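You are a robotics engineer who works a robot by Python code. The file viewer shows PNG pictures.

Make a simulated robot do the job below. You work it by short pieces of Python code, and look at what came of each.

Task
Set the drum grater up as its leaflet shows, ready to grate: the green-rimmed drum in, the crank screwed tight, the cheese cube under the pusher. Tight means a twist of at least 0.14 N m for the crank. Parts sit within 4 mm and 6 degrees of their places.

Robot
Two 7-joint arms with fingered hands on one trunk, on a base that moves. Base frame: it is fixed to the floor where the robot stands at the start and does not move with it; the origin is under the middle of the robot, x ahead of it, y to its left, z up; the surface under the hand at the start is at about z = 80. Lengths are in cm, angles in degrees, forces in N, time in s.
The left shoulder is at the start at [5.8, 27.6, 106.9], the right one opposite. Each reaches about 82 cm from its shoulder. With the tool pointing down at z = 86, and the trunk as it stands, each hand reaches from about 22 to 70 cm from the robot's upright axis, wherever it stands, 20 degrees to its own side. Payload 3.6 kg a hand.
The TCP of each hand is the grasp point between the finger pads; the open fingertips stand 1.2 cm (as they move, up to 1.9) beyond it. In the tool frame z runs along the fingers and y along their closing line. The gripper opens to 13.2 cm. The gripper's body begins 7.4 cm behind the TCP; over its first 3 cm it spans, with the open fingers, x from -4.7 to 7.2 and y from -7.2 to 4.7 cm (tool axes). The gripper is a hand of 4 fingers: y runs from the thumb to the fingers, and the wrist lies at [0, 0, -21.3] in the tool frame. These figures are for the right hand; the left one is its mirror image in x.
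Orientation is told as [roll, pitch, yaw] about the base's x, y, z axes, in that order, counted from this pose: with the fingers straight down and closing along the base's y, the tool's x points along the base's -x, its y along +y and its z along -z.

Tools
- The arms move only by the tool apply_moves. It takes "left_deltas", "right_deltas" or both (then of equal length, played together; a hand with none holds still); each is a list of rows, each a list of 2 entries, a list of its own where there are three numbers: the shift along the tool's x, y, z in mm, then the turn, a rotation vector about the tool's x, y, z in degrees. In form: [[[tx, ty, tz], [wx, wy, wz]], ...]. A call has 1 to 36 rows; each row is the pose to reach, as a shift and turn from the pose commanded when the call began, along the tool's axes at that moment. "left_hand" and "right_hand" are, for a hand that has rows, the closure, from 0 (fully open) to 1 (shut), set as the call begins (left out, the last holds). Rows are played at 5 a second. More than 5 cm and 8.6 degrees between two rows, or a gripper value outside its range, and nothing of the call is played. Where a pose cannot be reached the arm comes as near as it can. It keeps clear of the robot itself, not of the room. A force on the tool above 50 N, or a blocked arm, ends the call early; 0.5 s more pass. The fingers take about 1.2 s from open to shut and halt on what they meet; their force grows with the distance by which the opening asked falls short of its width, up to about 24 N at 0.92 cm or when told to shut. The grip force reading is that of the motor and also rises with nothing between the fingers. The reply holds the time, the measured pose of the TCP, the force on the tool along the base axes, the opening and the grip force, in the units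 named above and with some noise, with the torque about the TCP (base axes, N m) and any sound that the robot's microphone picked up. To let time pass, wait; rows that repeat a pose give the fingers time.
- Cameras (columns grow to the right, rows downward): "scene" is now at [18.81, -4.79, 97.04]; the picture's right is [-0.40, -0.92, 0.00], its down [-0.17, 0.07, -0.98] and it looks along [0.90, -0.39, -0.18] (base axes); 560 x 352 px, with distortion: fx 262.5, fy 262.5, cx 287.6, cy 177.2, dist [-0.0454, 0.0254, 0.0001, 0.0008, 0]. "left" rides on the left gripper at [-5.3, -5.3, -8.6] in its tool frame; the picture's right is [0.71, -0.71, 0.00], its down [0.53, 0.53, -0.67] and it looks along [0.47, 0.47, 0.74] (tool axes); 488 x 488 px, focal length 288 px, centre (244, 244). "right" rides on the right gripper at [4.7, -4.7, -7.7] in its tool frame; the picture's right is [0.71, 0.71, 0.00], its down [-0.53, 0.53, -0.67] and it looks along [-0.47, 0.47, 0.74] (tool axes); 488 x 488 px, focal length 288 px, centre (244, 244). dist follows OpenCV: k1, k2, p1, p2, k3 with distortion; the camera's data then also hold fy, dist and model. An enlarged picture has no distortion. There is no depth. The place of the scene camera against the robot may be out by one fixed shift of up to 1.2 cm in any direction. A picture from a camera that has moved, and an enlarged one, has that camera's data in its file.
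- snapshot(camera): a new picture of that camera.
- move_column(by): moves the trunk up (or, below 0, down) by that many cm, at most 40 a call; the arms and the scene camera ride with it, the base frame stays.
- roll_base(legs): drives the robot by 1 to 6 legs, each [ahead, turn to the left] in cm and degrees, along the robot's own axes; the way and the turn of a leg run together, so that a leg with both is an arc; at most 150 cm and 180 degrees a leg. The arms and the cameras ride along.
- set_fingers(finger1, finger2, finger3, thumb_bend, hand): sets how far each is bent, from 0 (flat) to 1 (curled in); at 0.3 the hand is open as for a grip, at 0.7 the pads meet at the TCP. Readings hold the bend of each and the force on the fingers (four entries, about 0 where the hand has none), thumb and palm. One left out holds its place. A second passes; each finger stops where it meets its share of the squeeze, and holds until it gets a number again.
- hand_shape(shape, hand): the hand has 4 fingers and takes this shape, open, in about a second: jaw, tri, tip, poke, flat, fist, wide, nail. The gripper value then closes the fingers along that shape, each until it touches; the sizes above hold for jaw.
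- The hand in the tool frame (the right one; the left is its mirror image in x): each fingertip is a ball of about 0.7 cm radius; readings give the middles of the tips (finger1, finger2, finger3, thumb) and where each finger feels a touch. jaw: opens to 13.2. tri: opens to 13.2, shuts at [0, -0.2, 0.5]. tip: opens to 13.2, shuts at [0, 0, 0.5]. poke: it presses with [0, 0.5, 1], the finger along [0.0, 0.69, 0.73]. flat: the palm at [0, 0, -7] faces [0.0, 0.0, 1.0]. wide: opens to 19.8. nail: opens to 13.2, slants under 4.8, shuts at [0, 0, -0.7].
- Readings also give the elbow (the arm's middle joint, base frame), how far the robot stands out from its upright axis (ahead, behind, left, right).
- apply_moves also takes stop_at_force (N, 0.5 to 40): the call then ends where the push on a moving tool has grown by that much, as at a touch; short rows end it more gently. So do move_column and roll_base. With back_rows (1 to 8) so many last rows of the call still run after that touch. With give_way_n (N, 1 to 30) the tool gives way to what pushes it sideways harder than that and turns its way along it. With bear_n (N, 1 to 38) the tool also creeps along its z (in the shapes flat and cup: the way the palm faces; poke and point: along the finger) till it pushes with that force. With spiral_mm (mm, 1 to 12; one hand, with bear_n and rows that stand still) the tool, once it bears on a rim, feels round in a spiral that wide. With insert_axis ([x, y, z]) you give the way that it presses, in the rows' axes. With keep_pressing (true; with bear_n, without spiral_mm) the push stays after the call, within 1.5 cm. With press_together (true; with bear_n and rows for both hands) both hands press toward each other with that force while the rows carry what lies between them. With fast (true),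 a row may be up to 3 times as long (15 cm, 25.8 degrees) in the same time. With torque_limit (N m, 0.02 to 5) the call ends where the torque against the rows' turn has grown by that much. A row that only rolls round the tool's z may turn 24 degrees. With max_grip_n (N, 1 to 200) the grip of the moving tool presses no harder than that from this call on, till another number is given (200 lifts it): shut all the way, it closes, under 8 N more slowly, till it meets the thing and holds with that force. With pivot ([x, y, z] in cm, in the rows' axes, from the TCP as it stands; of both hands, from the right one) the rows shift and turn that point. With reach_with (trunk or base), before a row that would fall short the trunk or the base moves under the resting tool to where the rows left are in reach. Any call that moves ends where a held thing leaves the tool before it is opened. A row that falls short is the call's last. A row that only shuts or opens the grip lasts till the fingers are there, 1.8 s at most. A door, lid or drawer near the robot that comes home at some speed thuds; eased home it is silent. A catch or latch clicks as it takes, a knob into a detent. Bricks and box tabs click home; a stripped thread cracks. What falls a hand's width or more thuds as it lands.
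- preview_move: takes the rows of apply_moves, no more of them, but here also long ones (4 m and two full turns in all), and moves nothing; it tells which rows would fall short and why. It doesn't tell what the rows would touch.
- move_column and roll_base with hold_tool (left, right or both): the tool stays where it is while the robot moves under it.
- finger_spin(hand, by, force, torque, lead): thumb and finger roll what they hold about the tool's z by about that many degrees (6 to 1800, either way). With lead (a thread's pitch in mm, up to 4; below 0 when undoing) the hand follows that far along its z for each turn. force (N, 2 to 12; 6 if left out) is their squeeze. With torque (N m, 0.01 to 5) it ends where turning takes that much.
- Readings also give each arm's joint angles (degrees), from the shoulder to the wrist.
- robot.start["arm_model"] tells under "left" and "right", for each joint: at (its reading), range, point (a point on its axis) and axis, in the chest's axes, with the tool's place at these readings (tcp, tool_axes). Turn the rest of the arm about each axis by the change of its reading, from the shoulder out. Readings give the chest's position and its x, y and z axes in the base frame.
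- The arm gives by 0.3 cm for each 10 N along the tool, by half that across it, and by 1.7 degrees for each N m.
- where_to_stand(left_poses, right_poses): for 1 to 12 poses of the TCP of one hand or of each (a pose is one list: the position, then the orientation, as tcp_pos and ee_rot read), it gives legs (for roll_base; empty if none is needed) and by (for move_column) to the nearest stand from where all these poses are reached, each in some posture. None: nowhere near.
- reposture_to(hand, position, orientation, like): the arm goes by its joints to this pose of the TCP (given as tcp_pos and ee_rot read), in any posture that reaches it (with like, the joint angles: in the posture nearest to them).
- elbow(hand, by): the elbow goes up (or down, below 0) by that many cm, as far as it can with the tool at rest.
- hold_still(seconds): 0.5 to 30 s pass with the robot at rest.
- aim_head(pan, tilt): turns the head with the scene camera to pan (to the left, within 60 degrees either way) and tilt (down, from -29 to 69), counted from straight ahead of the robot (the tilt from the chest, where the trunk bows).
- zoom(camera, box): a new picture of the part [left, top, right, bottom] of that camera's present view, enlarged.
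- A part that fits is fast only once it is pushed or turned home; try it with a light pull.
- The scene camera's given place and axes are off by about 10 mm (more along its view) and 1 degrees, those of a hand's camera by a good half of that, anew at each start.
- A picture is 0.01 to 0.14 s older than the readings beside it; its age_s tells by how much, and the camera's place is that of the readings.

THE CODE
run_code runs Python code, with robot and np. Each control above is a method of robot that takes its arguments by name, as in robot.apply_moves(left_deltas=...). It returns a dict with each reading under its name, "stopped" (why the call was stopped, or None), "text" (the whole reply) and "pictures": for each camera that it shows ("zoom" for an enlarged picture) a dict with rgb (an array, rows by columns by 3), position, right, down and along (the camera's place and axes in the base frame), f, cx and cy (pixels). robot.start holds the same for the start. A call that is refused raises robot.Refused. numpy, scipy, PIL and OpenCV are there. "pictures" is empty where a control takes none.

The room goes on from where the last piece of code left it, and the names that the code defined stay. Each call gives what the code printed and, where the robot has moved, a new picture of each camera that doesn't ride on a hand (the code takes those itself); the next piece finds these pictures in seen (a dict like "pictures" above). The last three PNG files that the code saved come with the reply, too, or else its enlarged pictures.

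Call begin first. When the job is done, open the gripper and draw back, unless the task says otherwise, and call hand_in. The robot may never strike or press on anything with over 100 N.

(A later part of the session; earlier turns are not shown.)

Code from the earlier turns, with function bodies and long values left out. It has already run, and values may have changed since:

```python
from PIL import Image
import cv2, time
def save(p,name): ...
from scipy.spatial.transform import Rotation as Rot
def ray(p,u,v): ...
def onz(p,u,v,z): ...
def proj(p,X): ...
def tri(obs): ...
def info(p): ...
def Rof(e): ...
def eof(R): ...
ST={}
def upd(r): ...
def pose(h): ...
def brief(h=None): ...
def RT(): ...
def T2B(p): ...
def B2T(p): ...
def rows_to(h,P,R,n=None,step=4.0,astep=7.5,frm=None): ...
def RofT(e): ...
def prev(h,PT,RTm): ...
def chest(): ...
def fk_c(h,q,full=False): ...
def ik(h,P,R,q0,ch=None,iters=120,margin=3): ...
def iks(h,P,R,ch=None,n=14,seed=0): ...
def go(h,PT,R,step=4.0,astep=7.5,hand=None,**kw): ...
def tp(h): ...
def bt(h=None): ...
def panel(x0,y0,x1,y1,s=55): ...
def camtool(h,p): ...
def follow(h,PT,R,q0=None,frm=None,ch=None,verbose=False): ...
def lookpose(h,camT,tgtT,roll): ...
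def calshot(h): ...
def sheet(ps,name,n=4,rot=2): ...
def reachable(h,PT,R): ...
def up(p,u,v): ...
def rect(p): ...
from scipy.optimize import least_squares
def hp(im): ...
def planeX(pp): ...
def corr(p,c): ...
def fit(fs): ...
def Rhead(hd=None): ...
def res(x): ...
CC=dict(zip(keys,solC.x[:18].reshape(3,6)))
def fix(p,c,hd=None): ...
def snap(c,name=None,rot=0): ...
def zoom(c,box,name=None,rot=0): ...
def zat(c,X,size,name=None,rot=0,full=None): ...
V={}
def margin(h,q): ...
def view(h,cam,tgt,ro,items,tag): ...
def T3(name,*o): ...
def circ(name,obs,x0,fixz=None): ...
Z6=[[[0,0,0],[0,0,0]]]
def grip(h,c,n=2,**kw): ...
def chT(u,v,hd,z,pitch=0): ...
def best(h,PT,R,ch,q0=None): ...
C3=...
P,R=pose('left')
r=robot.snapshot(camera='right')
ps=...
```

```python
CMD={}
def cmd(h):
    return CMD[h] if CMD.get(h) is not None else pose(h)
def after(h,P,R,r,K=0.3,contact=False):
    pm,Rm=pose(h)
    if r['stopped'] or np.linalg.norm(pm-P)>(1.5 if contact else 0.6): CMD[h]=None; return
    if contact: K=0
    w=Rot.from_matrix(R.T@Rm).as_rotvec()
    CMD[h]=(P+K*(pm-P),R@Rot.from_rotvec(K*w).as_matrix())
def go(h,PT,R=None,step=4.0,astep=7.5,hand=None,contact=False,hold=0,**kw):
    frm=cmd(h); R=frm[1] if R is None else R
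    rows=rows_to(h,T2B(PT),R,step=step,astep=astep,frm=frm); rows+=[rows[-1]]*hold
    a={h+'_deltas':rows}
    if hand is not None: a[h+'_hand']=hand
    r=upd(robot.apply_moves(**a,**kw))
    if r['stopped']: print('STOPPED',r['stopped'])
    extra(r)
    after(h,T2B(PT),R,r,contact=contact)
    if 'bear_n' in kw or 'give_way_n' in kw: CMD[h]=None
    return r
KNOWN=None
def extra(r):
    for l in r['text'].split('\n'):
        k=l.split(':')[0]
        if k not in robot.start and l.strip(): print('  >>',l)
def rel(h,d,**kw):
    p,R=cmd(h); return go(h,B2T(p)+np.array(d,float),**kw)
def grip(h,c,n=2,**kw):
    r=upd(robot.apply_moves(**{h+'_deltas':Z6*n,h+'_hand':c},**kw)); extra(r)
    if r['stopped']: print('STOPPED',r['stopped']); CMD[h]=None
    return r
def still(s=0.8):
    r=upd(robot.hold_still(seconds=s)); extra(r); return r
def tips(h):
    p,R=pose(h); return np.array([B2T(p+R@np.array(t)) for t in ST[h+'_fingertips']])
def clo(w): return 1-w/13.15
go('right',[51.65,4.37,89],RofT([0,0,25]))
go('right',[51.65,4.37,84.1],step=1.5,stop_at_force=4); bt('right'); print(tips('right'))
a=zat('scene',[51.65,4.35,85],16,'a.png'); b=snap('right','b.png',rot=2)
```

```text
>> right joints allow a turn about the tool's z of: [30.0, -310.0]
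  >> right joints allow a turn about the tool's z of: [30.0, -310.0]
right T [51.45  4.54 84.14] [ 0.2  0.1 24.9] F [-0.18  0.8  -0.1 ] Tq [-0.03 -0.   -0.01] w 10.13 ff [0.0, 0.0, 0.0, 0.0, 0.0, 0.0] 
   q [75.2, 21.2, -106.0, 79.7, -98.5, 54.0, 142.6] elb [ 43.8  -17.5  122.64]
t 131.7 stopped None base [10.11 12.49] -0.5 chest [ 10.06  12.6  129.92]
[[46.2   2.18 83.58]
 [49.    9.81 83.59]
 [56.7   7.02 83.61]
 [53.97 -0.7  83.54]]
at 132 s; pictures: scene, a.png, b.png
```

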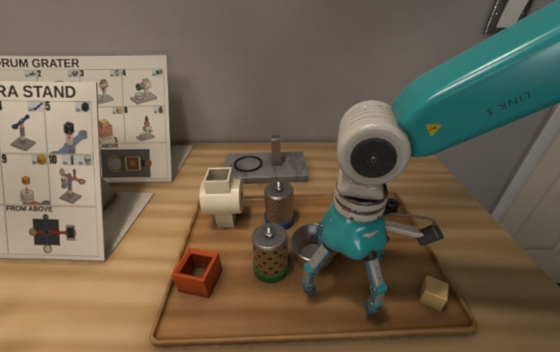

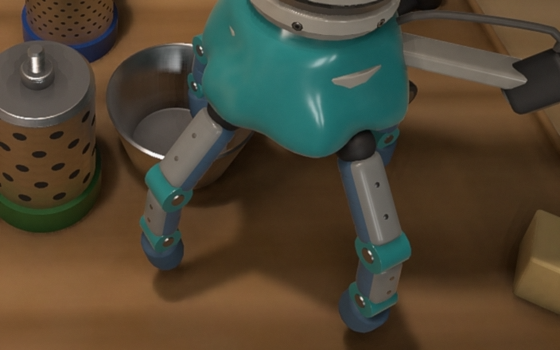

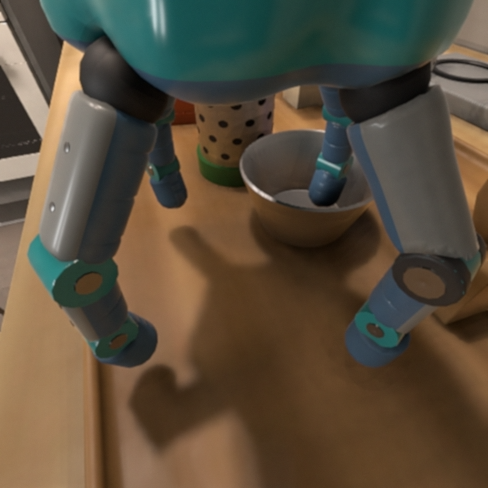

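```python
print(ST['text'])
go('right',[51.55,4.45,92],step=1.5,stop_at_force=4)
go('right',[50,-2,104]); still()
V['s2']=snap('scene'); V['s2bowl']=zat('scene',[57.5,8,83],13,'a.png'); V['r4']=snap('right'); V['r4bowl']=zat('right',[57.5,8,83],13,'b.png')
d=np.abs(V['s2']['rgb'].astype(int)-V['s1']['rgb'].astype(int)).clip(0,85)*3
Image.fromarray(d.astype(np.uint8)).resize((1120,704)).save('c.png')
```

```text
time: 131.7
left_tcp_pos: [58.12, 26.59, 120.02]
left_ee_rot: [0.1, -0.3, -47.2]
left_ft_force: [0.0, 0.4, -0.4]
left_wrist_torque: [0.0, -0.02, 0.02]
left_grip_width: 13.15
left_finger_force: 0.2
left_shape: jaw
left_bend: [0.3, 0.29, 0.3, 0.27]
left_finger forces: [0.0, 0.1, 0.0, 0.0, 0.0, 0.0]
left_fingertips: [[-7.25, 0.05, 0.45], [-0.01, 7.33, 0.53], [7.34, -0.03, 0.5], [0.04, -7.22, 0.52]]
left_joint angles: [66.3, 104.1, -49.8, 133.3, -68.1, 89.8, -61.3]
left_elbow: [48.83, 53.77, 140.45]
right_tcp_pos: [47.9, -19.31, 84.14]
right_ee_rot: [0.2, 0.1, -2.1]
right_ft_force: [0.2, 0.8, -0.1]
right_wrist_torque: [-0.03, 0.01, -0.01]
right_grip_width: 10.13
right_finger_force: 0.1
right_shape: jaw
right_bend: [0.39, 0.39, 0.39, 0.39]
right_finger forces: [0.0, 0.0, 0.0, 0.0, 0.0, 0.0]
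right_fingertips: [[5.75, 0.06, 0.57], [0.0, 5.81, 0.57], [-5.81, 0.03, 0.52], [-0.08, -5.82, 0.58]]
right_joint angles: [75.2, 21.2, -106.0, 79.7, -98.5, 54.0, 142.6]
right_elbow: [31.08, -35.48, 122.64]
right joints allow a turn about the tool's z of: [30.0, -310.0]
trunk travel left (down, up): [-57.4, 10.2]
robot x, y, heading: [14.68, 6.54, -27.5]
stands out: [48.5, 26.1, 65.0, 37.2]
chest position: [14.68, 6.66, 129.92]
chest axes: [[0.8874, -0.461, -0.0032], [0.461, 0.8874, 0.0], [0.0029, -0.0014, 1.0]]
head pan, tilt: [0.1, 35.1]
  >> right joints allow a turn about the tool's z of: [30.0, -310.0]
  >> right joints allow a turn about the tool's z of: [30.0, -310.0]
  >> left_mean force: [0.5, -0.02, -0.16]
  >> right_mean force: [-0.28, 0.16, 0.51]
at 137 s; pictures: scene, a.png, b.png, c.png
```

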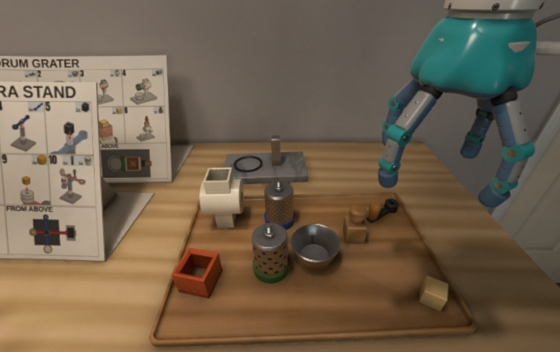

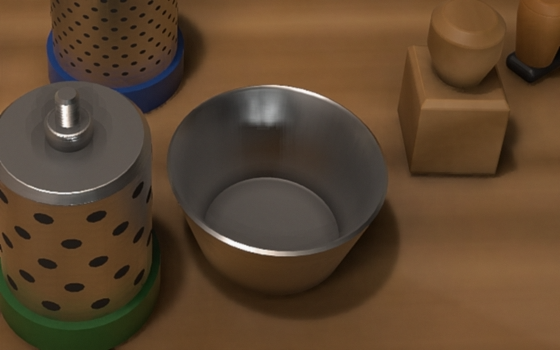

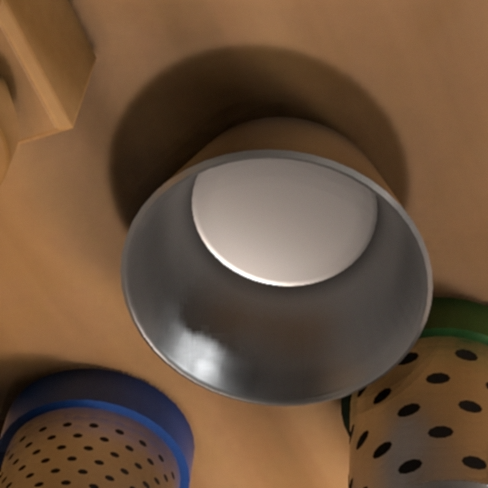

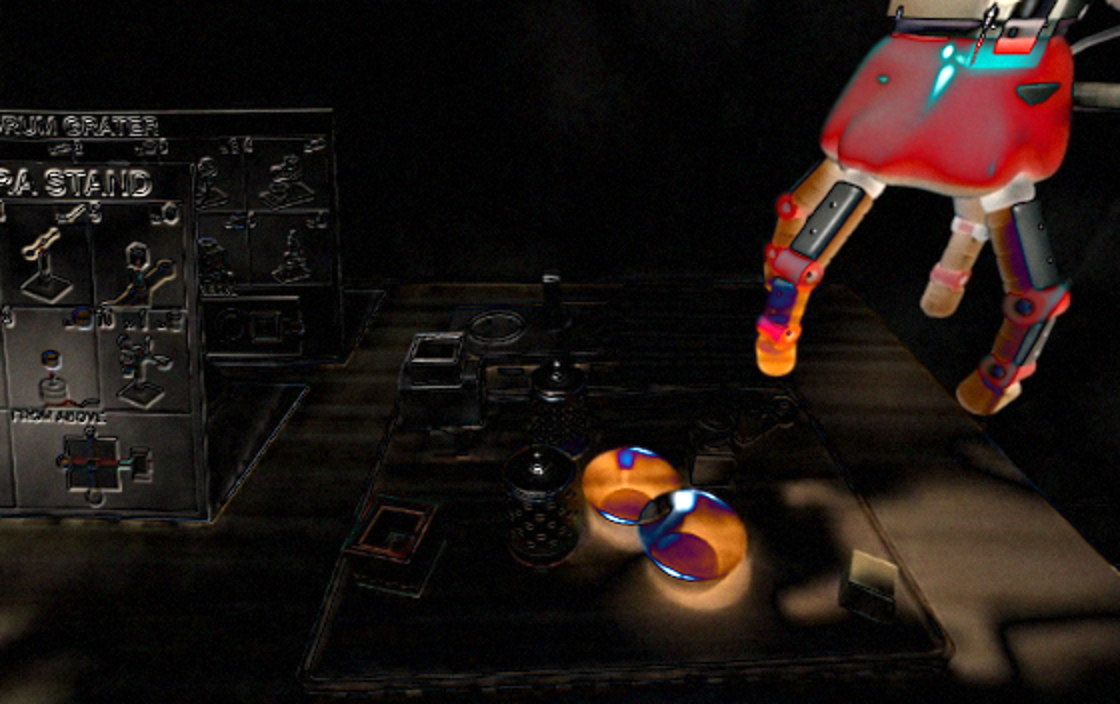

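```python
def extra(r):
    for l in r['text'].split('\n'):
        k=l.split(':')[0]
        if k not in robot.start and l.strip() and 'joints allow' not in k and 'mean force' not in k: print('  >>',l)
b=circ('bowl rim',[('s2bowl',[(167,160),(270,85),(388,178),(280,256),(200,108),(360,120)]),('r4bowl',[(122,270),(275,150),(433,290),(285,405),(175,368),(395,205)])],[56,8,85,3.8])
go('right',[b[0],b[1],100],RofT([0,0,62]))
go('right',[b[0],b[1],87.5],step=3,stop_at_force=4); bt('right')
a=zat('scene',[b[0],b[1],85],16,'a.png'); V['t']=snap('right','b.png',rot=2)
```

```text
bowl rim [56.52  8.34 84.79  3.93] rms 0.163
right T [56.34  8.29 87.59] [ 0.1  0.3 62.1] F [ 0.45 -0.44  0.2 ] Tq [0. 0. 0.] w 10.13 ff [0.0, 0.1, 0.0, 0.1, 0.0, 0.0] 
   q [77.7, 14.5, -100.4, 65.0, -90.6, 60.2, 94.6] elb [ 43.97 -13.24 123.67]
t 144.3 stopped None base [10.11 12.49] -0.5 chest [ 10.06  12.6  129.96]
at 144 s; pictures: scene, a.png, b.png
```

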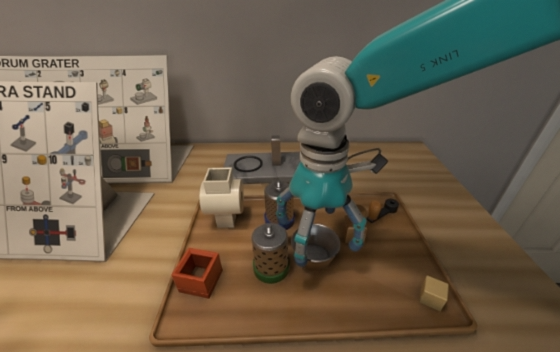

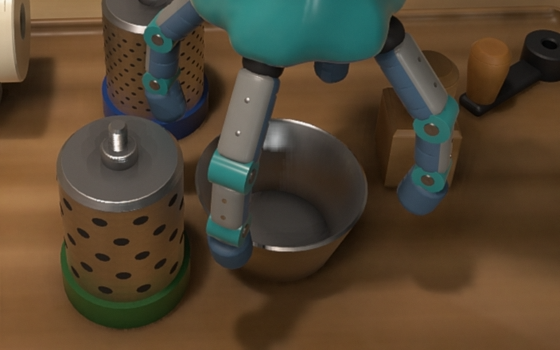

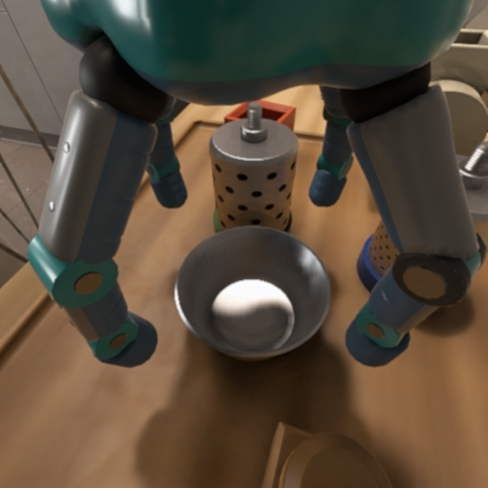

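```python
print(487-proj(V['t'],tips('right')))
b2=circ('rim',[('t',[(487-175,487-290),(487-250,487-226),(487-330,487-288),(487-252,487-356)])],[56,8,85,3.8],fixz=84.7)
go('right',[56.5,8.33,84.2],step=1.5,stop_at_force=3)
grip('right',1.0,n=3,max_grip_n=8); bt('right'); print(ST['right_fingertips'])
rel('right',[0,0,3],step=1); still(); bt('right'); print(ST['right_fingertips'],ST['right_mean force'])
a=zat('scene',[b[0],b[1],87],16,'a.png'); V['t']=snap('right','b.png',rot=2)
```

```text
[[131.3  337.12]
 [169.57 194.84]
 [318.87 193.12]
 [361.63 337.32]]
rim [56.67  8.46 85.    3.92] rms 0.009
  >> right_touch: [[3.62, -0.1, 0.44], [0.06, 3.59, 0.35], [-3.65, 0.09, 0.33], [-0.01, -3.68, -0.09]]
right T [56.66  8.48 84.32] [ 0.1  0.3 62.1] F [-0.27  0.53  0.5 ] Tq [-0.02 -0.03 -0.03] w 6.82 ff [6.6, 7.5, 6.8, 0.0, 6.0, 0.0] 
   q [74.0, 10.8, -101.2, 57.8, -91.2, 58.3, 91.3] elb [ 43.22 -12.24 121.02]
t 148.5 stopped None base [10.11 12.49] -0.5 chest [ 10.07  12.6  129.96]
[[4.03, -0.01, 0.55], [-0.06, 4.01, 0.53], [-4.09, -0.01, 0.48], [0.01, -4.08, 0.43]]
  >> right_touch: [[3.58, -0.06, 0.45], [0.07, 3.58, 0.42], [-3.58, 0.1, 0.37], [-0.05, -3.8, -0.14]]
  >> right_touch: [[3.63, -0.11, 0.46], [-0.06, 3.59, 0.44], [-3.76, 0.17, 0.43], [0.06, -3.83, -0.16]]
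right T [56.45  8.45 87.26] [ 0.1  0.3 62.1] F [ 0.22  1.12 -0.8 ] Tq [0.04 0.01 0.01] w 6.81 ff [7.0, 7.4, 7.4, 0.0, 5.9, 0.0] 
   q [77.3, 13.9, -100.3, 64.0, -90.7, 60.2, 94.2] elb [ 44.12 -13.15 123.18]
t 150.6 stopped None base [10.11 12.49] -0.5 chest [ 10.07  12.59 129.96]
[[4.03, -0.01, 0.55], [-0.06, 4.01, 0.53], [-4.09, -0.01, 0.48], [0.01, -4.08, 0.43]] [-0.23, -0.2, -0.57]
at 151 s; pictures: scene, a.png, b.png
```

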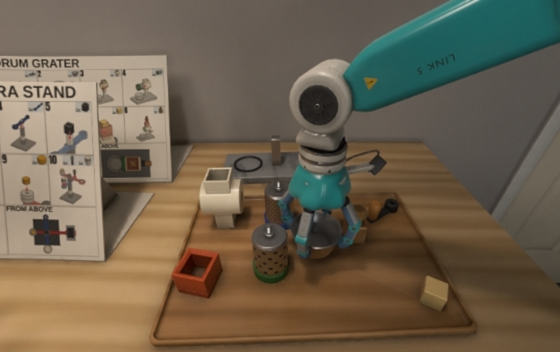

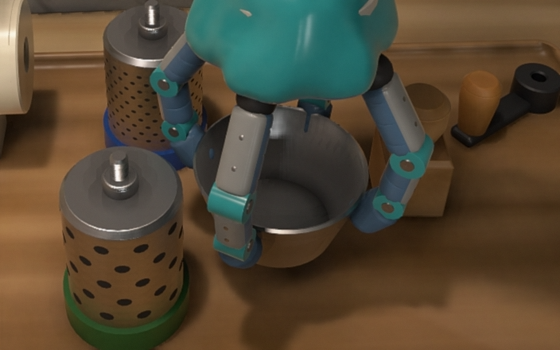

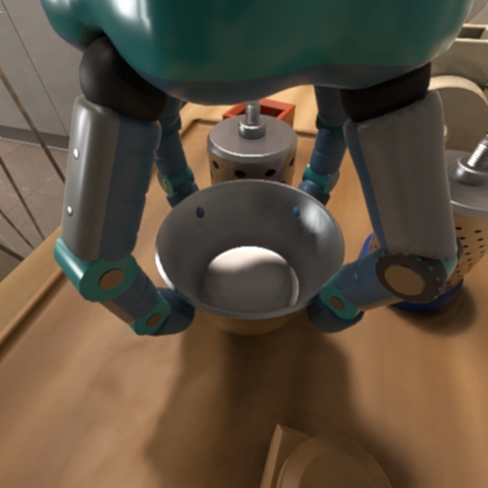

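```python
V['bowlheld']=V['t']; BH=(pose('right'),ST['right_fingertips'])
rel('right',[0,0,14]); go('right',[56,0,104],RofT([0,0,30]))
def roll(legs,**kw):
    r=upd(robot.roll_base(legs=legs,**kw)); extra(r); CMD.clear()
    if r['stopped']: print('STOPPED',r['stopped'])
    return r
def column(by,**kw):
    r=upd(robot.move_column(by=by,**kw)); extra(r); CMD.clear()
    if r['stopped']: print('STOPPED',r['stopped'])
    return r
roll([[-7.5,0],[0,60.5]]); bt()
upd(robot.aim_head(pan=-60,tilt=69))
```

```text
>> right_touch: [[3.6, -0.1, 0.25], [0.02, 3.59, 0.38], [-3.69, 0.14, 0.4], [0.04, -3.84, -0.1]]
  >> right_touch: [[3.58, -0.21, 0.34], [-0.07, 3.6, 0.39], [-3.54, 0.11, 0.43], [-0.01, -3.82, -0.1]]
  >> right_touch: [[3.61, -0.12, 0.38], [-0.02, 3.6, 0.44], [-3.73, 0.02, 0.38], [-0.02, -3.81, -0.23]]
left T [-11.29  55.37 120.2 ] [ 0.2 -0.3 40. ] F [ 0.36 -0.04  0.9 ] Tq [0.01 0.02 0.04] w 13.15 ff [0.0, 0.0, 0.1, 0.0, 0.0, 0.0] 
   q [66.4, 104.4, -49.6, 133.2, -67.8, 90.1, -61.1] elb [-39.15  47.14 140.46]
right T [ 40.12  44.08 103.97] [ 0.2 -0.2 90.1] F [0.45 0.23 0.1 ] Tq [ 0.   -0.01 -0.01] w 6.77 ff [6.1, 7.3, 7.4, 0.1, 4.7, 0.0] 
   q [93.0, 40.3, -96.5, 94.4, -81.9, 68.0, 129.0] elb [ 54.74  21.24 135.64]
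t 157.8 stopped None base [ 6.29 10.45] 59.1 chest [  6.21  10.79 129.62]
at 159 s; pictures: scene
```

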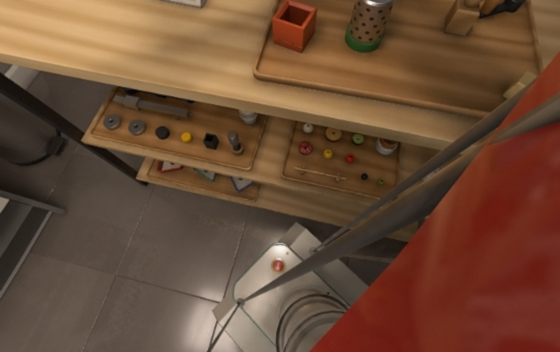

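```python
s=fix(seen['scene'],'scene'); print([onz(s,297,223,z) for z in (10,15,20)])
def extra(r):
    for l in r['text'].split('\n'):
        k=l.split(':')[0]
        if k not in robot.start and l.strip() and 'joints allow' not in k and 'mean force' not in k and '_touch' not in k: print('  >>',l)
roll([[0,28]]); bt('right')
roll([[10,0]]); bt('right')
```

```text
[array([37.35, 19.43, 10.  ]), array([36.31, 19.4 , 15.  ]), array([35.26, 19.37, 20.  ])]
right T [ 22.97  56.02 103.98] [  0.   -0.2 117.5] F [ 0.76  0.05 -0.2 ] Tq [ 0.   -0.01  0.  ] w 6.77 ff [6.2, 7.1, 7.1, 0.0, 4.9, 0.1] 
   q [93.0, 40.2, -96.4, 94.4, -82.0, 68.1, 129.0] elb [ 46.81  42.52 135.66]
t 161.7 stopped None base [ 8.76 10.85] 86.8 chest [  8.33  10.74 129.74]
right T [ 23.14  65.72 104.  ] [  0.   -0.2 117.4] F [ 0.49  0.36 -1.4 ] Tq [0.03 0.01 0.01] w 6.77 ff [6.7, 7.1, 7.7, 0.1, 4.9, 0.0] 
   q [93.0, 40.2, -96.5, 94.3, -82.0, 68.1, 129.0] elb [ 46.62  52.36 135.73]
t 163.5 stopped None base [ 8.61 20.65] 86.9 chest [  8.7   20.54 129.55]
at 163 s; pictures: scene
```

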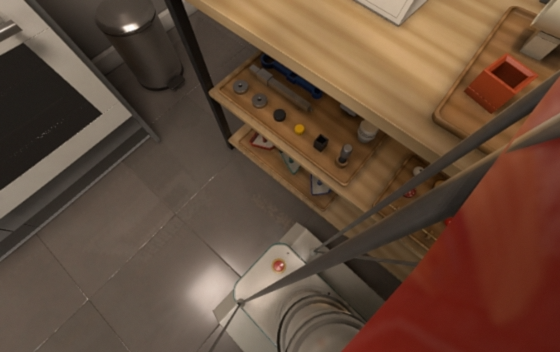

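```python
roll([[0,-24]]); bt()
upd(robot.aim_head(pan=-60,tilt=25))
go('right',[58,26,104],RofT([0,0,100])); column(-7); bt('right')
for P in ([84.95,22.55,97],[84.95,22.55,85.5]):
    for yaw in (47,137):
        q,w,pts=follow('right',P,RofT([0,0,yaw])); print(P,yaw,q,round(w,2),B2T(pts[3]))
```

```text
left T [-13.03  64.8  120.01] [ 0.1 -0.2 43. ] F [0.35 0.41 0.4 ] Tq [-0.   -0.01 -0.03] w 13.15 ff [0.1, 0.0, 0.1, 0.0, 0.0, 0.1] 
   q [66.2, 104.4, -49.5, 133.3, -67.9, 89.9, -61.1] elb [-40.33  54.97 139.96]
right T [ 38.91  56.21 103.78] [ 0.1 -0.1 93.1] F [-0.76  0.4  -0.9 ] Tq [-0.03 -0.03  0.02] w 6.77 ff [6.4, 7.0, 7.6, 0.1, 4.9, 0.0] 
   q [92.9, 40.2, -96.5, 94.4, -82.0, 68.0, 129.0] elb [ 54.96  34.04 135.62]
t 165.7 stopped None base [ 6.8  20.96] 62.1 chest [  6.92  21.2  129.66]
right T [58.19 25.89 97.14] [ -0.1   0.1 100.1] F [ 0.72 -0.08 -2.1 ] Tq [0.04 0.02 0.03] w 6.75 ff [6.0, 7.0, 7.4, 0.0, 4.9, 0.0] 
   q [47.7, 106.3, -67.1, 133.8, -91.7, 64.3, 94.4] elb [ 61.8    0.11 131.06]
t 171.1 stopped None base [ 6.8  20.96] 62.1 chest [  6.9   21.31 122.51]
[84.95, 22.55, 97] 47 [ 48.86  93.71 -69.55  67.86 -73.01  71.79  89.08] 0.01 [ 63.77   4.58 126.48]
[84.95, 22.55, 97] 137 [ 48.27  93.63 -68.7   67.81 -73.27  71.99  -0.88] 0.02 [ 63.77   4.55 126.39]
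[84.95, 22.55, 85.5] 47 [ 41.55  82.   -72.93  57.75 -72.22  60.37  85.43] 0.01 [ 64.27   7.41 120.25]
[84.95, 22.55, 85.5] 137 [ 40.89  81.87 -71.7   57.69 -72.87  60.74  -4.48] 0.01 [ 64.25   7.33 120.11]
at 171 s; pictures: scene
```

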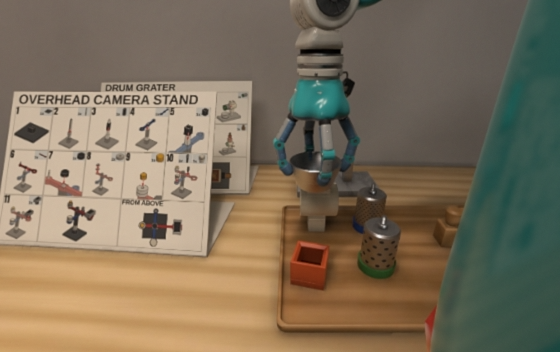

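```python
rel('right',[0,0,6]); go('right',[84.95,22.55,101],RofT([0,0,47])); go('right',[84.95,22.55,94]); still(); bt('right')
V['r5']=snap('right','a.png',rot=2); V['s5']=zat('scene',[85,20,86],18,'b.png'); V['r5ring']=zat('right',[85,22,82],12,'c.png')
```

```text
right T [85.12 22.77 94.15] [ 0.1  0.1 47. ] F [ 0.67 -0.22 -0.2 ] Tq [ 0.02  0.02 -0.01] w 6.74 ff [5.7, 7.1, 7.4, 0.0, 4.8, 0.0] 
   q [44.1, 90.7, -65.9, 65.9, -74.6, 70.1, 88.9] elb [ 64.21   5.07 124.54]
t 176.2 stopped None base [ 6.8  20.96] 62.1 chest [  6.92  21.34 122.5 ]
at 176 s; pictures: scene, a.png, b.png, c.png
```

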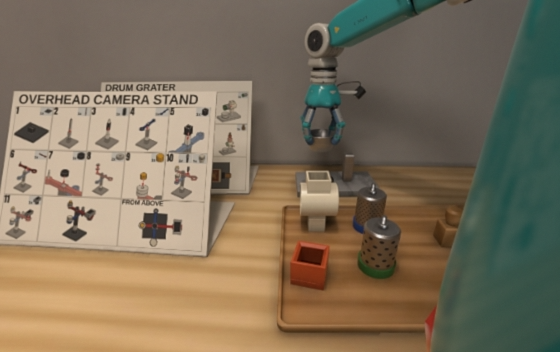

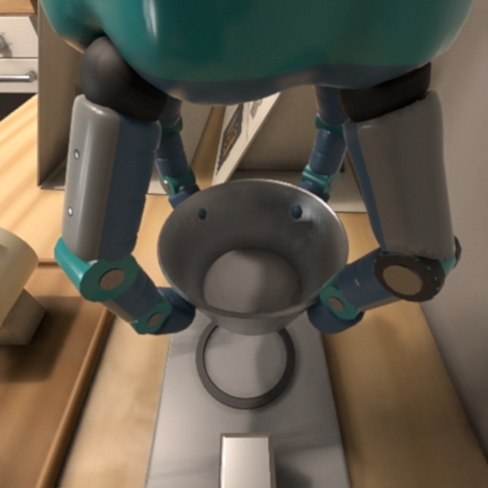

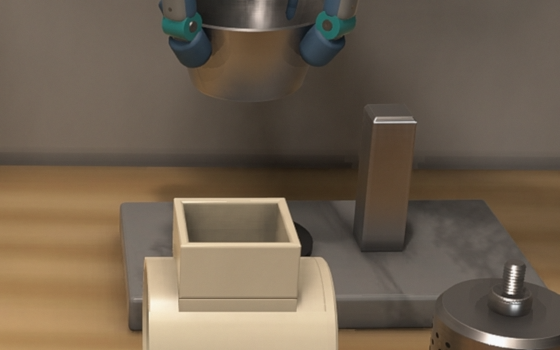

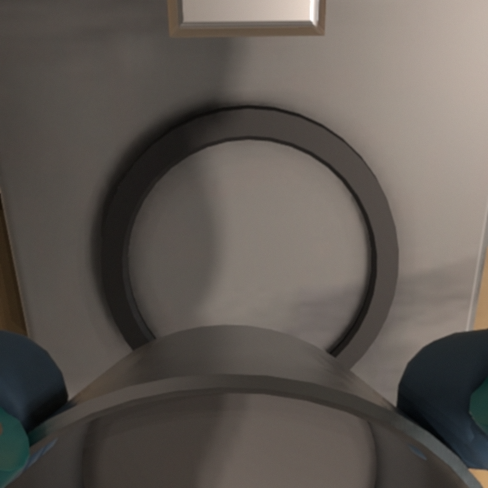

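```python
rg=circ('ring in',[('r5ring',[(128,262),(250,139),(371,258),(165,172),(335,173)])],[85,22.5,82,3],fixz=82.2)
bw=circ('bowl rim',[('r5',[(487-157,487-250),(487-253,487-179),(487-348,487-248),(487-255,487-319)])],[85,22.5,94,3.9],fixz=94.15+0.4)
for z in (94.3,94.5,94.7): circ('rim',[('r5',[(487-157,487-250),(487-253,487-179),(487-348,487-248),(487-255,487-319)])],[85,22.5,94,3.9],fixz=z)
print(tips('right').mean(0),B2T(cmd('right')[0]))
print('post from scene',onz(V['s5'],362,251,81.9),onz(V['s5'],405,250,81.9), 'bowl bottom L,R',onz(V['s5'],196,88,90.7),onz(V['s5'],298,86,90.7))
print('post top edge',onz(V['r5ring'],168,37,89.15),onz(V['r5ring'],326,35,89.15))
```

```text
ring in [84.86 22.6  81.88  3.02] rms 0.008
bowl rim [85.23 22.95 94.    4.02] rms 0.012
rim [85.23 23.19 94.    4.13] rms 0.012
rim [85.23 23.   94.    4.04] rms 0.012
rim [85.23 22.81 94.    3.95] rms 0.012
[85.16 22.73 93.64] [84.99 22.61 94.04]
post from scene [84.55 15.5  81.9 ] [84.72 13.22 81.9 ] bowl bottom L,R [85.01 24.49 90.7 ] [85.41 19.32 90.7 ]
post top edge [86.24 16.6  89.15] [84.   16.5  89.15]
at 176 s; pictures: none, as the robot has not moved
```

```python
rel('right',[-0.3,-0.2,-6],step=2); still(); bt('right')
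go('right',B2T(cmd('right')[0])+[0,0,-3.2],step=0.25,stop_at_force=2.5); still(); bt('right'); print(ST['right_mean force'])
V['t']=snap('right','a.png',rot=2); zat('scene',[85,21,86],16,'b.png');
```

```text
right T [84.64 22.37 88.02] [ 0.1  0.2 47.1] F [ 0.49 -0.09  0.2 ] Tq [-0.    0.03 -0.02] w 6.73 ff [5.8, 7.2, 7.5, 0.0, 4.9, 0.1] 
   q [39.5, 85.5, -67.2, 62.6, -74.9, 63.5, 87.9] elb [ 64.55   5.9  122.01]
t 178.3 stopped None base [ 6.8  20.96] 62.1 chest [  6.92  21.34 122.5 ]
STOPPED stopped in row 13 (right hand): the force on the tool changed by as much as was asked; the commanded pose now lies on the row's line, as far along as the tool got
  >> stopped in row 13 (right hand): the force on the tool changed by as much as was asked; the commanded pose now lies on the row's line, as far along as the tool got
right T [84.71 22.36 85.35] [ 0.1  0.1 47.1] F [ 0.04  0.13 -0.6 ] Tq [-0.    0.01 -0.02] w 6.65 ff [5.5, 7.1, 6.6, 0.0, 5.2, 0.0] 
   q [38.1, 82.1, -67.5, 59.0, -75.0, 61.4, 86.5] elb [ 64.16   6.48 120.01]
t 182.3 stopped None base [ 6.8  20.96] 62.1 chest [  6.92  21.34 122.5 ]
[0.08, 0.45, -0.41]
at 182 s; pictures: scene, a.png, b.png
```

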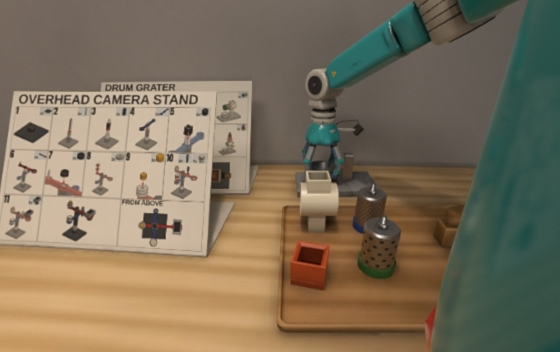

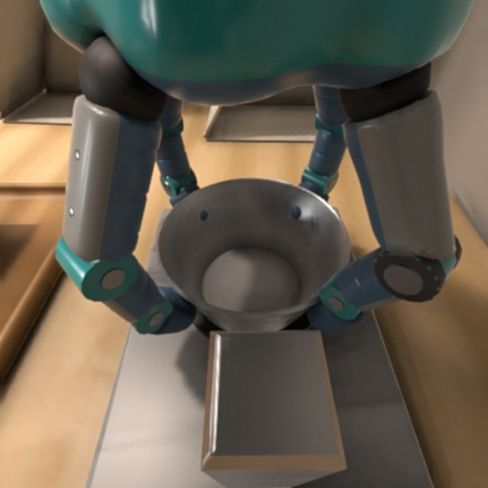

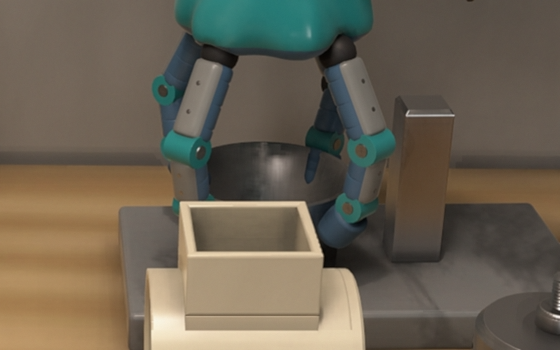

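```python
grip('right',clo(9.6),n=4); rel('right',[0,0,4],step=1.5); rel('right',[0,0,7]); still(); bt('right')
V['r6']=zat('right',[85,21,84],14,'a.png')
go('right',[78,24,104],RofT([0,0,-10])); still(); bt('right')
V['r7']=zat('right',[85,21,84],14,'b.png')
```

```text
right T [84.55 22.26 96.24] [ 0.1  0.1 47.1] F [ 0.9  -0.22  0.5 ] Tq [-0.01 -0.    0.02] w 9.54 ff [0.1, 0.0, 0.0, 0.0, 0.1, 0.0] 
   q [43.9, 93.9, -64.3, 69.5, -74.3, 71.6, 90.1] elb [ 63.83   3.91 125.8 ]
t 187.2 stopped None base [ 6.8  20.96] 62.1 chest [  6.91  21.33 122.5 ]
right T [ 78.14  23.89 104.  ] [ 0.1 -0.1 -9.9] F [-0.09  0.18 -1.  ] Tq [ 0.   -0.02 -0.01] w 9.54 ff [0.0, 0.0, 0.0, 0.0, 0.0, 0.1] 
   q [48.5, 105.3, -61.1, 90.6, -73.9, 76.6, 160.7] elb [ 61.9    0.54 131.15]
t 189.9 stopped None base [ 6.8  20.96] 62.1 chest [  6.91  21.33 122.5 ]
at 190 s; pictures: scene, a.png, b.png
```

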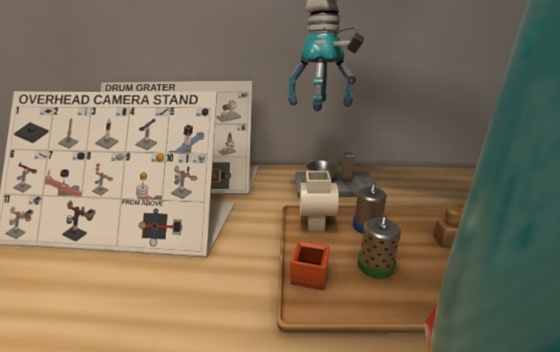

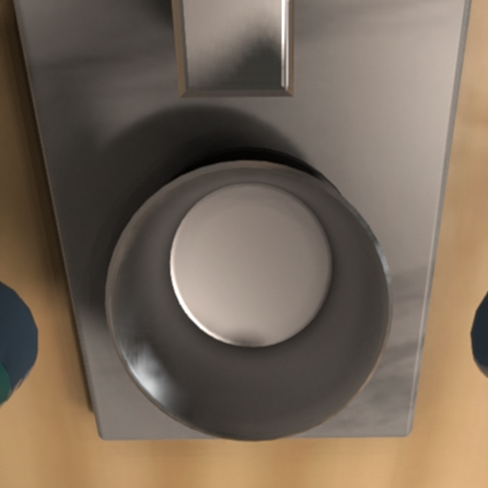

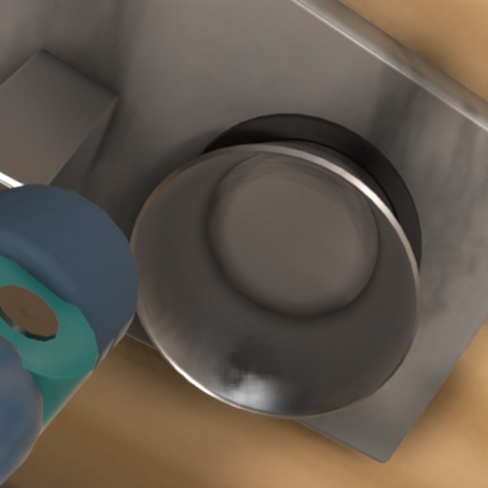

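```python
circ('floor',[('r6',[(170,262),(251,183),(332,262),(252,347)])],[85,22.5,82,2.5],fixz=82.25)
circ('rim',[('r6',[(106,298),(248,160),(392,298),(250,440)]),('r7',[(130,260),(270,142),(421,290),(290,417)])],[85,22.5,86,3.9])
circ('ring out',[('r7',[(205,152),(280,114),(360,140),(410,195),(422,250)])],[85,22.5,86,3.9],fixz=81.95)
print('post top',onz(V['r6'],180,97,89.15),onz(V['r6'],294,97,89.15))
go('right',[66,12,110],RofT([0,0,80]))
FT={'right':[],'left':[]}
for c in (0,.3,.55,.7,.85):
    grip('right',c,n=3); still(0.5); p=robot.snapshot(camera='right')['pictures']['right']; FT['right'].append((p,pose('right'),np.array(ST['right_fingertips'])))
for c in (0,.3,.55,.7,.85):
    grip('left',c,n=3); still(0.5); p=robot.snapshot(camera='left')['pictures']['left']; FT['left'].append((p,pose('left'),np.array(ST['left_fingertips'])))
grip('left',0)
sheet([f[0] for f in FT['right'][:4]+FT['left'][:4]],'a.png',rot=0)
```

```text
floor [84.81 22.39 81.79  2.57] rms 0.004
rim [84.79 22.3  85.96  3.99] rms 0.039
ring out [84.93 22.56 86.    3.69] rms 0.034
post top [86.2  16.57 89.15] [83.99 16.5  89.15]
at 214 s; pictures: scene, a.png
```

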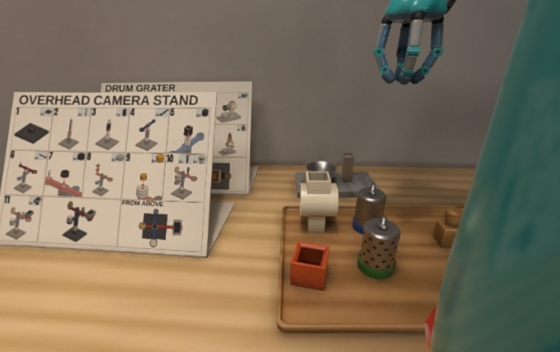

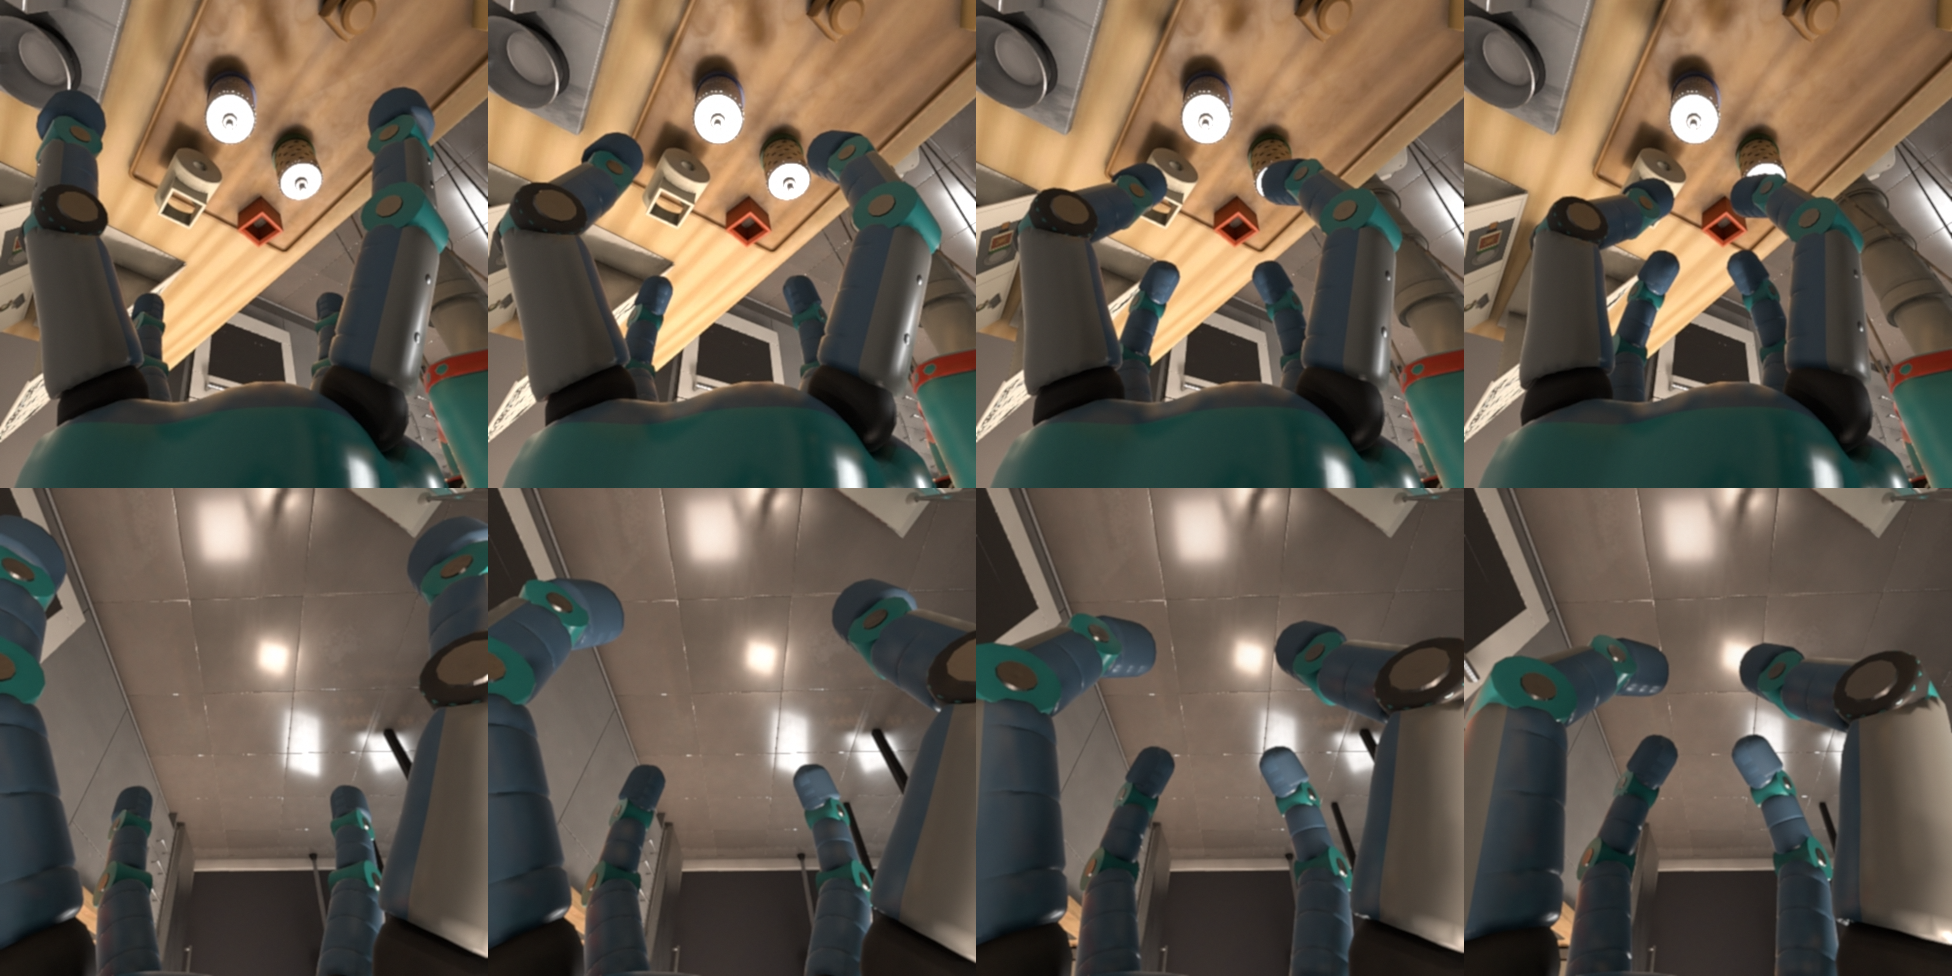

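```python
from scipy.ndimage import map_coordinates
def toolcam(h,c):
    # nominal camera in tool frame (mean of readings), corrected by c
    t,Rt=NOM[h]; return dict(position=t+Rt@c[:3],right=(Rt@Rot.from_rotvec(c[3:6],degrees=True).as_matrix())[:,0],down=(Rt@Rot.from_rotvec(c[3:6],degrees=True).as_matrix())[:,1],along=(Rt@Rot.from_rotvec(c[3:6],degrees=True).as_matrix())[:,2],f=287.5,cx=244,cy=244)
NOM={}
for h in FT:
    ts=[];Rs=[]
    for p,(P,R),tp_ in FT[h]:
        Rc=np.array([p['right'],p['down'],p['along']]).T; ts.append(R.T@(p['position']-P)); Rs.append(R.T@Rc)
    U,_,Vv=np.linalg.svd(np.mean(Rs,0)); NOM[h]=(np.mean(ts,0),U@Vv); print(h,np.array(ts))
EDG={'left':[],'right':[]}; ims=[]
for h in FT:
    cam=toolcam(h,CC[h])
    for (p,_,tp_),ang in list(zip(FT[h],(0,25,35,40)))[1:]:
        im=np.asarray(p['rgb']).astype(np.float32); m=cv2.GaussianBlur((im[...,2]-im[...,0])/(im.sum(2)+30),(0,0),0.7); vis=im.astype(np.uint8).copy()
        for t in tp_:
            rad=np.r_[t[:2],0]/np.linalg.norm(t[:2]); dist=np.array([0,0,np.cos(np.radians(ang))])-rad*np.sin(np.radians(ang))
            c0=proj(cam,t); d2=proj(cam,t+0.3*dist)-c0; a0=np.arctan2(d2[1],d2[0]); rp=287.5*0.75/((t-cam['position'])@cam['along'])
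            cv2.circle(vis,tuple(int(round(x)) for x in c0),int(rp),(255,255,0),1)
            for a in a0+np.radians(np.arange(-60,61,15)):
                s=np.arange(0.2*rp,1.8*rp,0.25); xy=c0+s[:,None]*[np.cos(a),np.sin(a)]; v=map_coordinates(m,xy[:,::-1].T,order=1)
                if v[:6].mean()<0.03 or v[-6:].mean()>-0.03: continue
                k=np.argmax(v<0); EDG[h].append((t,xy[k])); cv2.circle(vis,tuple(int(round(x)) for x in xy[k]),1,(255,0,0),-1)
        ims.append(vis[60:340,80:400])
Image.fromarray(np.vstack([np.hstack(ims[:3]),np.hstack(ims[3:])])).resize((1440,840)).save('a.png')
def edgeres(h,c,r):
    cam=toolcam(h,c); T=np.array([e[0] for e in EDG[h]])-cam['position']; uv=np.array([e[1] for e in EDG[h]])
    d=cam['along']+((uv[:,0]-243.5)/287.5)[:,None]*cam['right']+((uv[:,1]-243.5)/287.5)[:,None]*cam['down']; d/=np.linalg.norm(d,axis=1)[:,None]
    return np.linalg.norm(np.cross(T,d),axis=1)-r
for h in FT:
    s=least_squares(lambda x:edgeres(h,np.r_[x[:3],CC[h][3:]],x[3]),np.r_[CC[h][:3],.75],loss='soft_l1',f_scale=.05); print(h,len(EDG[h]),CC[h],s.x,np.std(s.fun))
```

```text
right [[ 4.56 -4.57 -7.72]
 [ 4.56 -4.58 -7.71]
 [ 4.56 -4.58 -7.71]
 [ 4.56 -4.57 -7.72]
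 [ 4.55 -4.58 -7.72]]
left [[-5.34 -5.51 -8.33]
 [-5.34 -5.52 -8.33]
 [-5.34 -5.52 -8.33]
 [-5.34 -5.52 -8.33]
 [-5.34 -5.52 -8.33]]
right 96 [ 0.11 -0.19 -2.67 -0.21  0.24  0.31] [ 0.19 -0.5  -1.86  0.73] 0.08680021676534953
left 89 [ 0.26 -0.    0.81 -0.39  0.17  0.16] [-0.02  0.2   1.23  0.71] 0.06840259894185823
at 214 s; pictures: a.png
```

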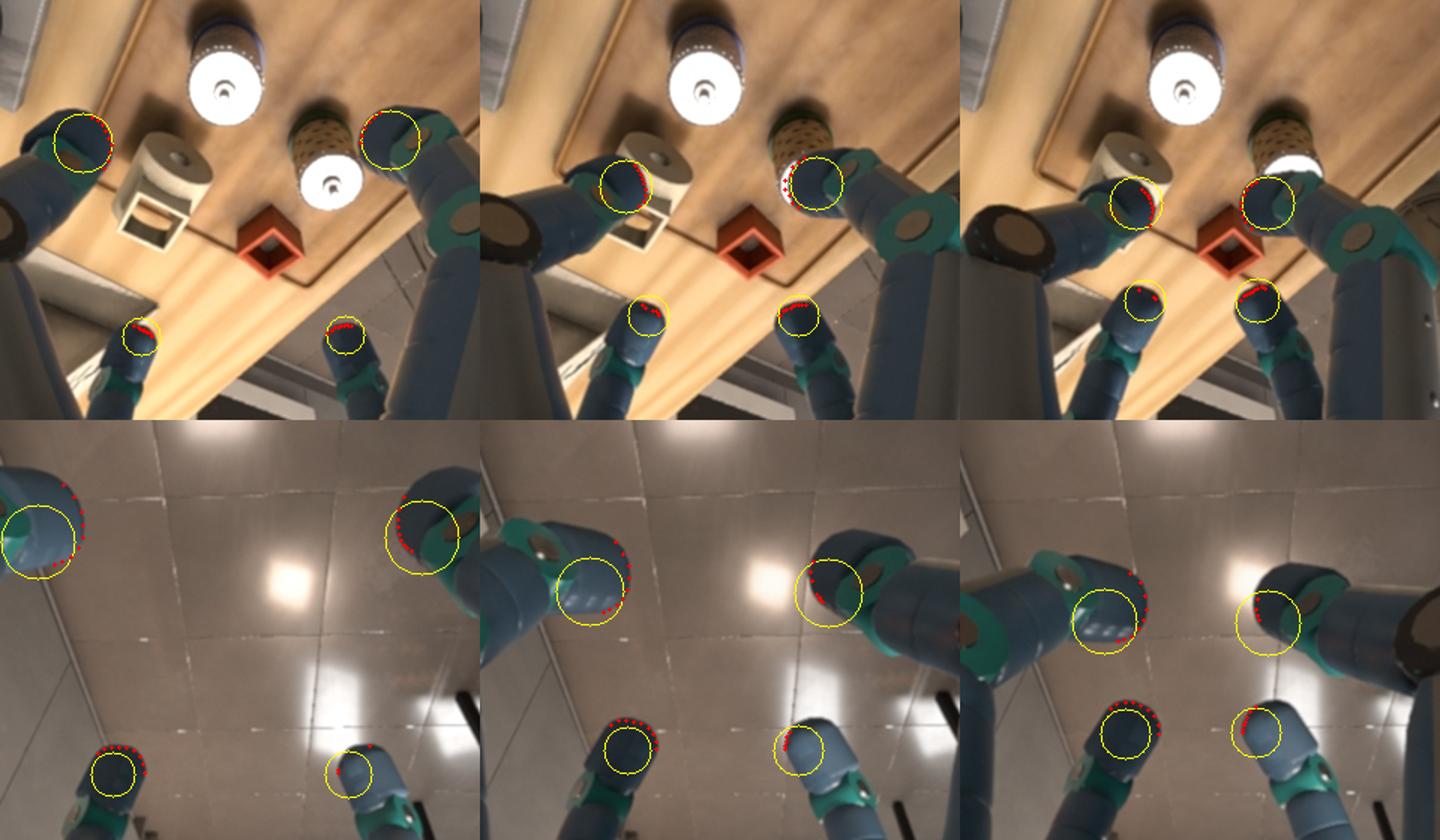

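```python
grip('right',0.4)
LOG=[]; P0,R0_=pose('right'); acc=np.zeros(3); rng=np.random.default_rng(1)
for i in range(12):
    d=rng.normal(0,1.0,3)-0.5*acc; acc=acc+d
    upd(robot.apply_moves(right_deltas=[[(d*10).tolist(),[0,0,0]]]*3))
    p=robot.snapshot(camera='right')['pictures']['right']; P,R=pose('right'); c,C=chest(); Pf,Rf=fk_c('right',ST['right_joint angles'])
    LOG.append((P-R0_@acc,p['position']-R0_@acc,R.T@(p['position']-P),C@Pf+c-R0_@acc,c))
CMD.clear()
for k,nm in enumerate(['tcp','cam','cam in tool','fk','chest']):
    a=np.array([l[k] for l in LOG]); print(nm,a.mean(0),a.std(0))
print(np.array([l[1] for l in LOG]))
```

```text
tcp [ 64.24 -19.24 109.87] [0.07 0.05 0.09]
cam [ 65.12 -25.8  117.52] [0.1  0.06 0.07]
cam in tool [ 4.66 -4.66 -7.68] [0.05 0.11 0.08]
fk [ 64.18 -19.35 110.07] [0.07 0.05 0.06]
chest [ 15.89  15.78 122.58] [0.04 0.03 0.06]
[[ 65.11 -25.73 117.6 ]
 [ 65.22 -25.81 117.47]
 [ 65.03 -25.8  117.57]
 [ 64.99 -25.86 117.5 ]
 [ 65.05 -25.84 117.49]
 [ 65.17 -25.79 117.53]
 [ 65.02 -25.66 117.56]
 [ 65.21 -25.79 117.48]
 [ 65.33 -25.83 117.42]
 [ 65.17 -25.82 117.53]
 [ 65.18 -25.9  117.65]
 [ 64.99 -25.82 117.42]]
at 225 s; pictures: scene
```

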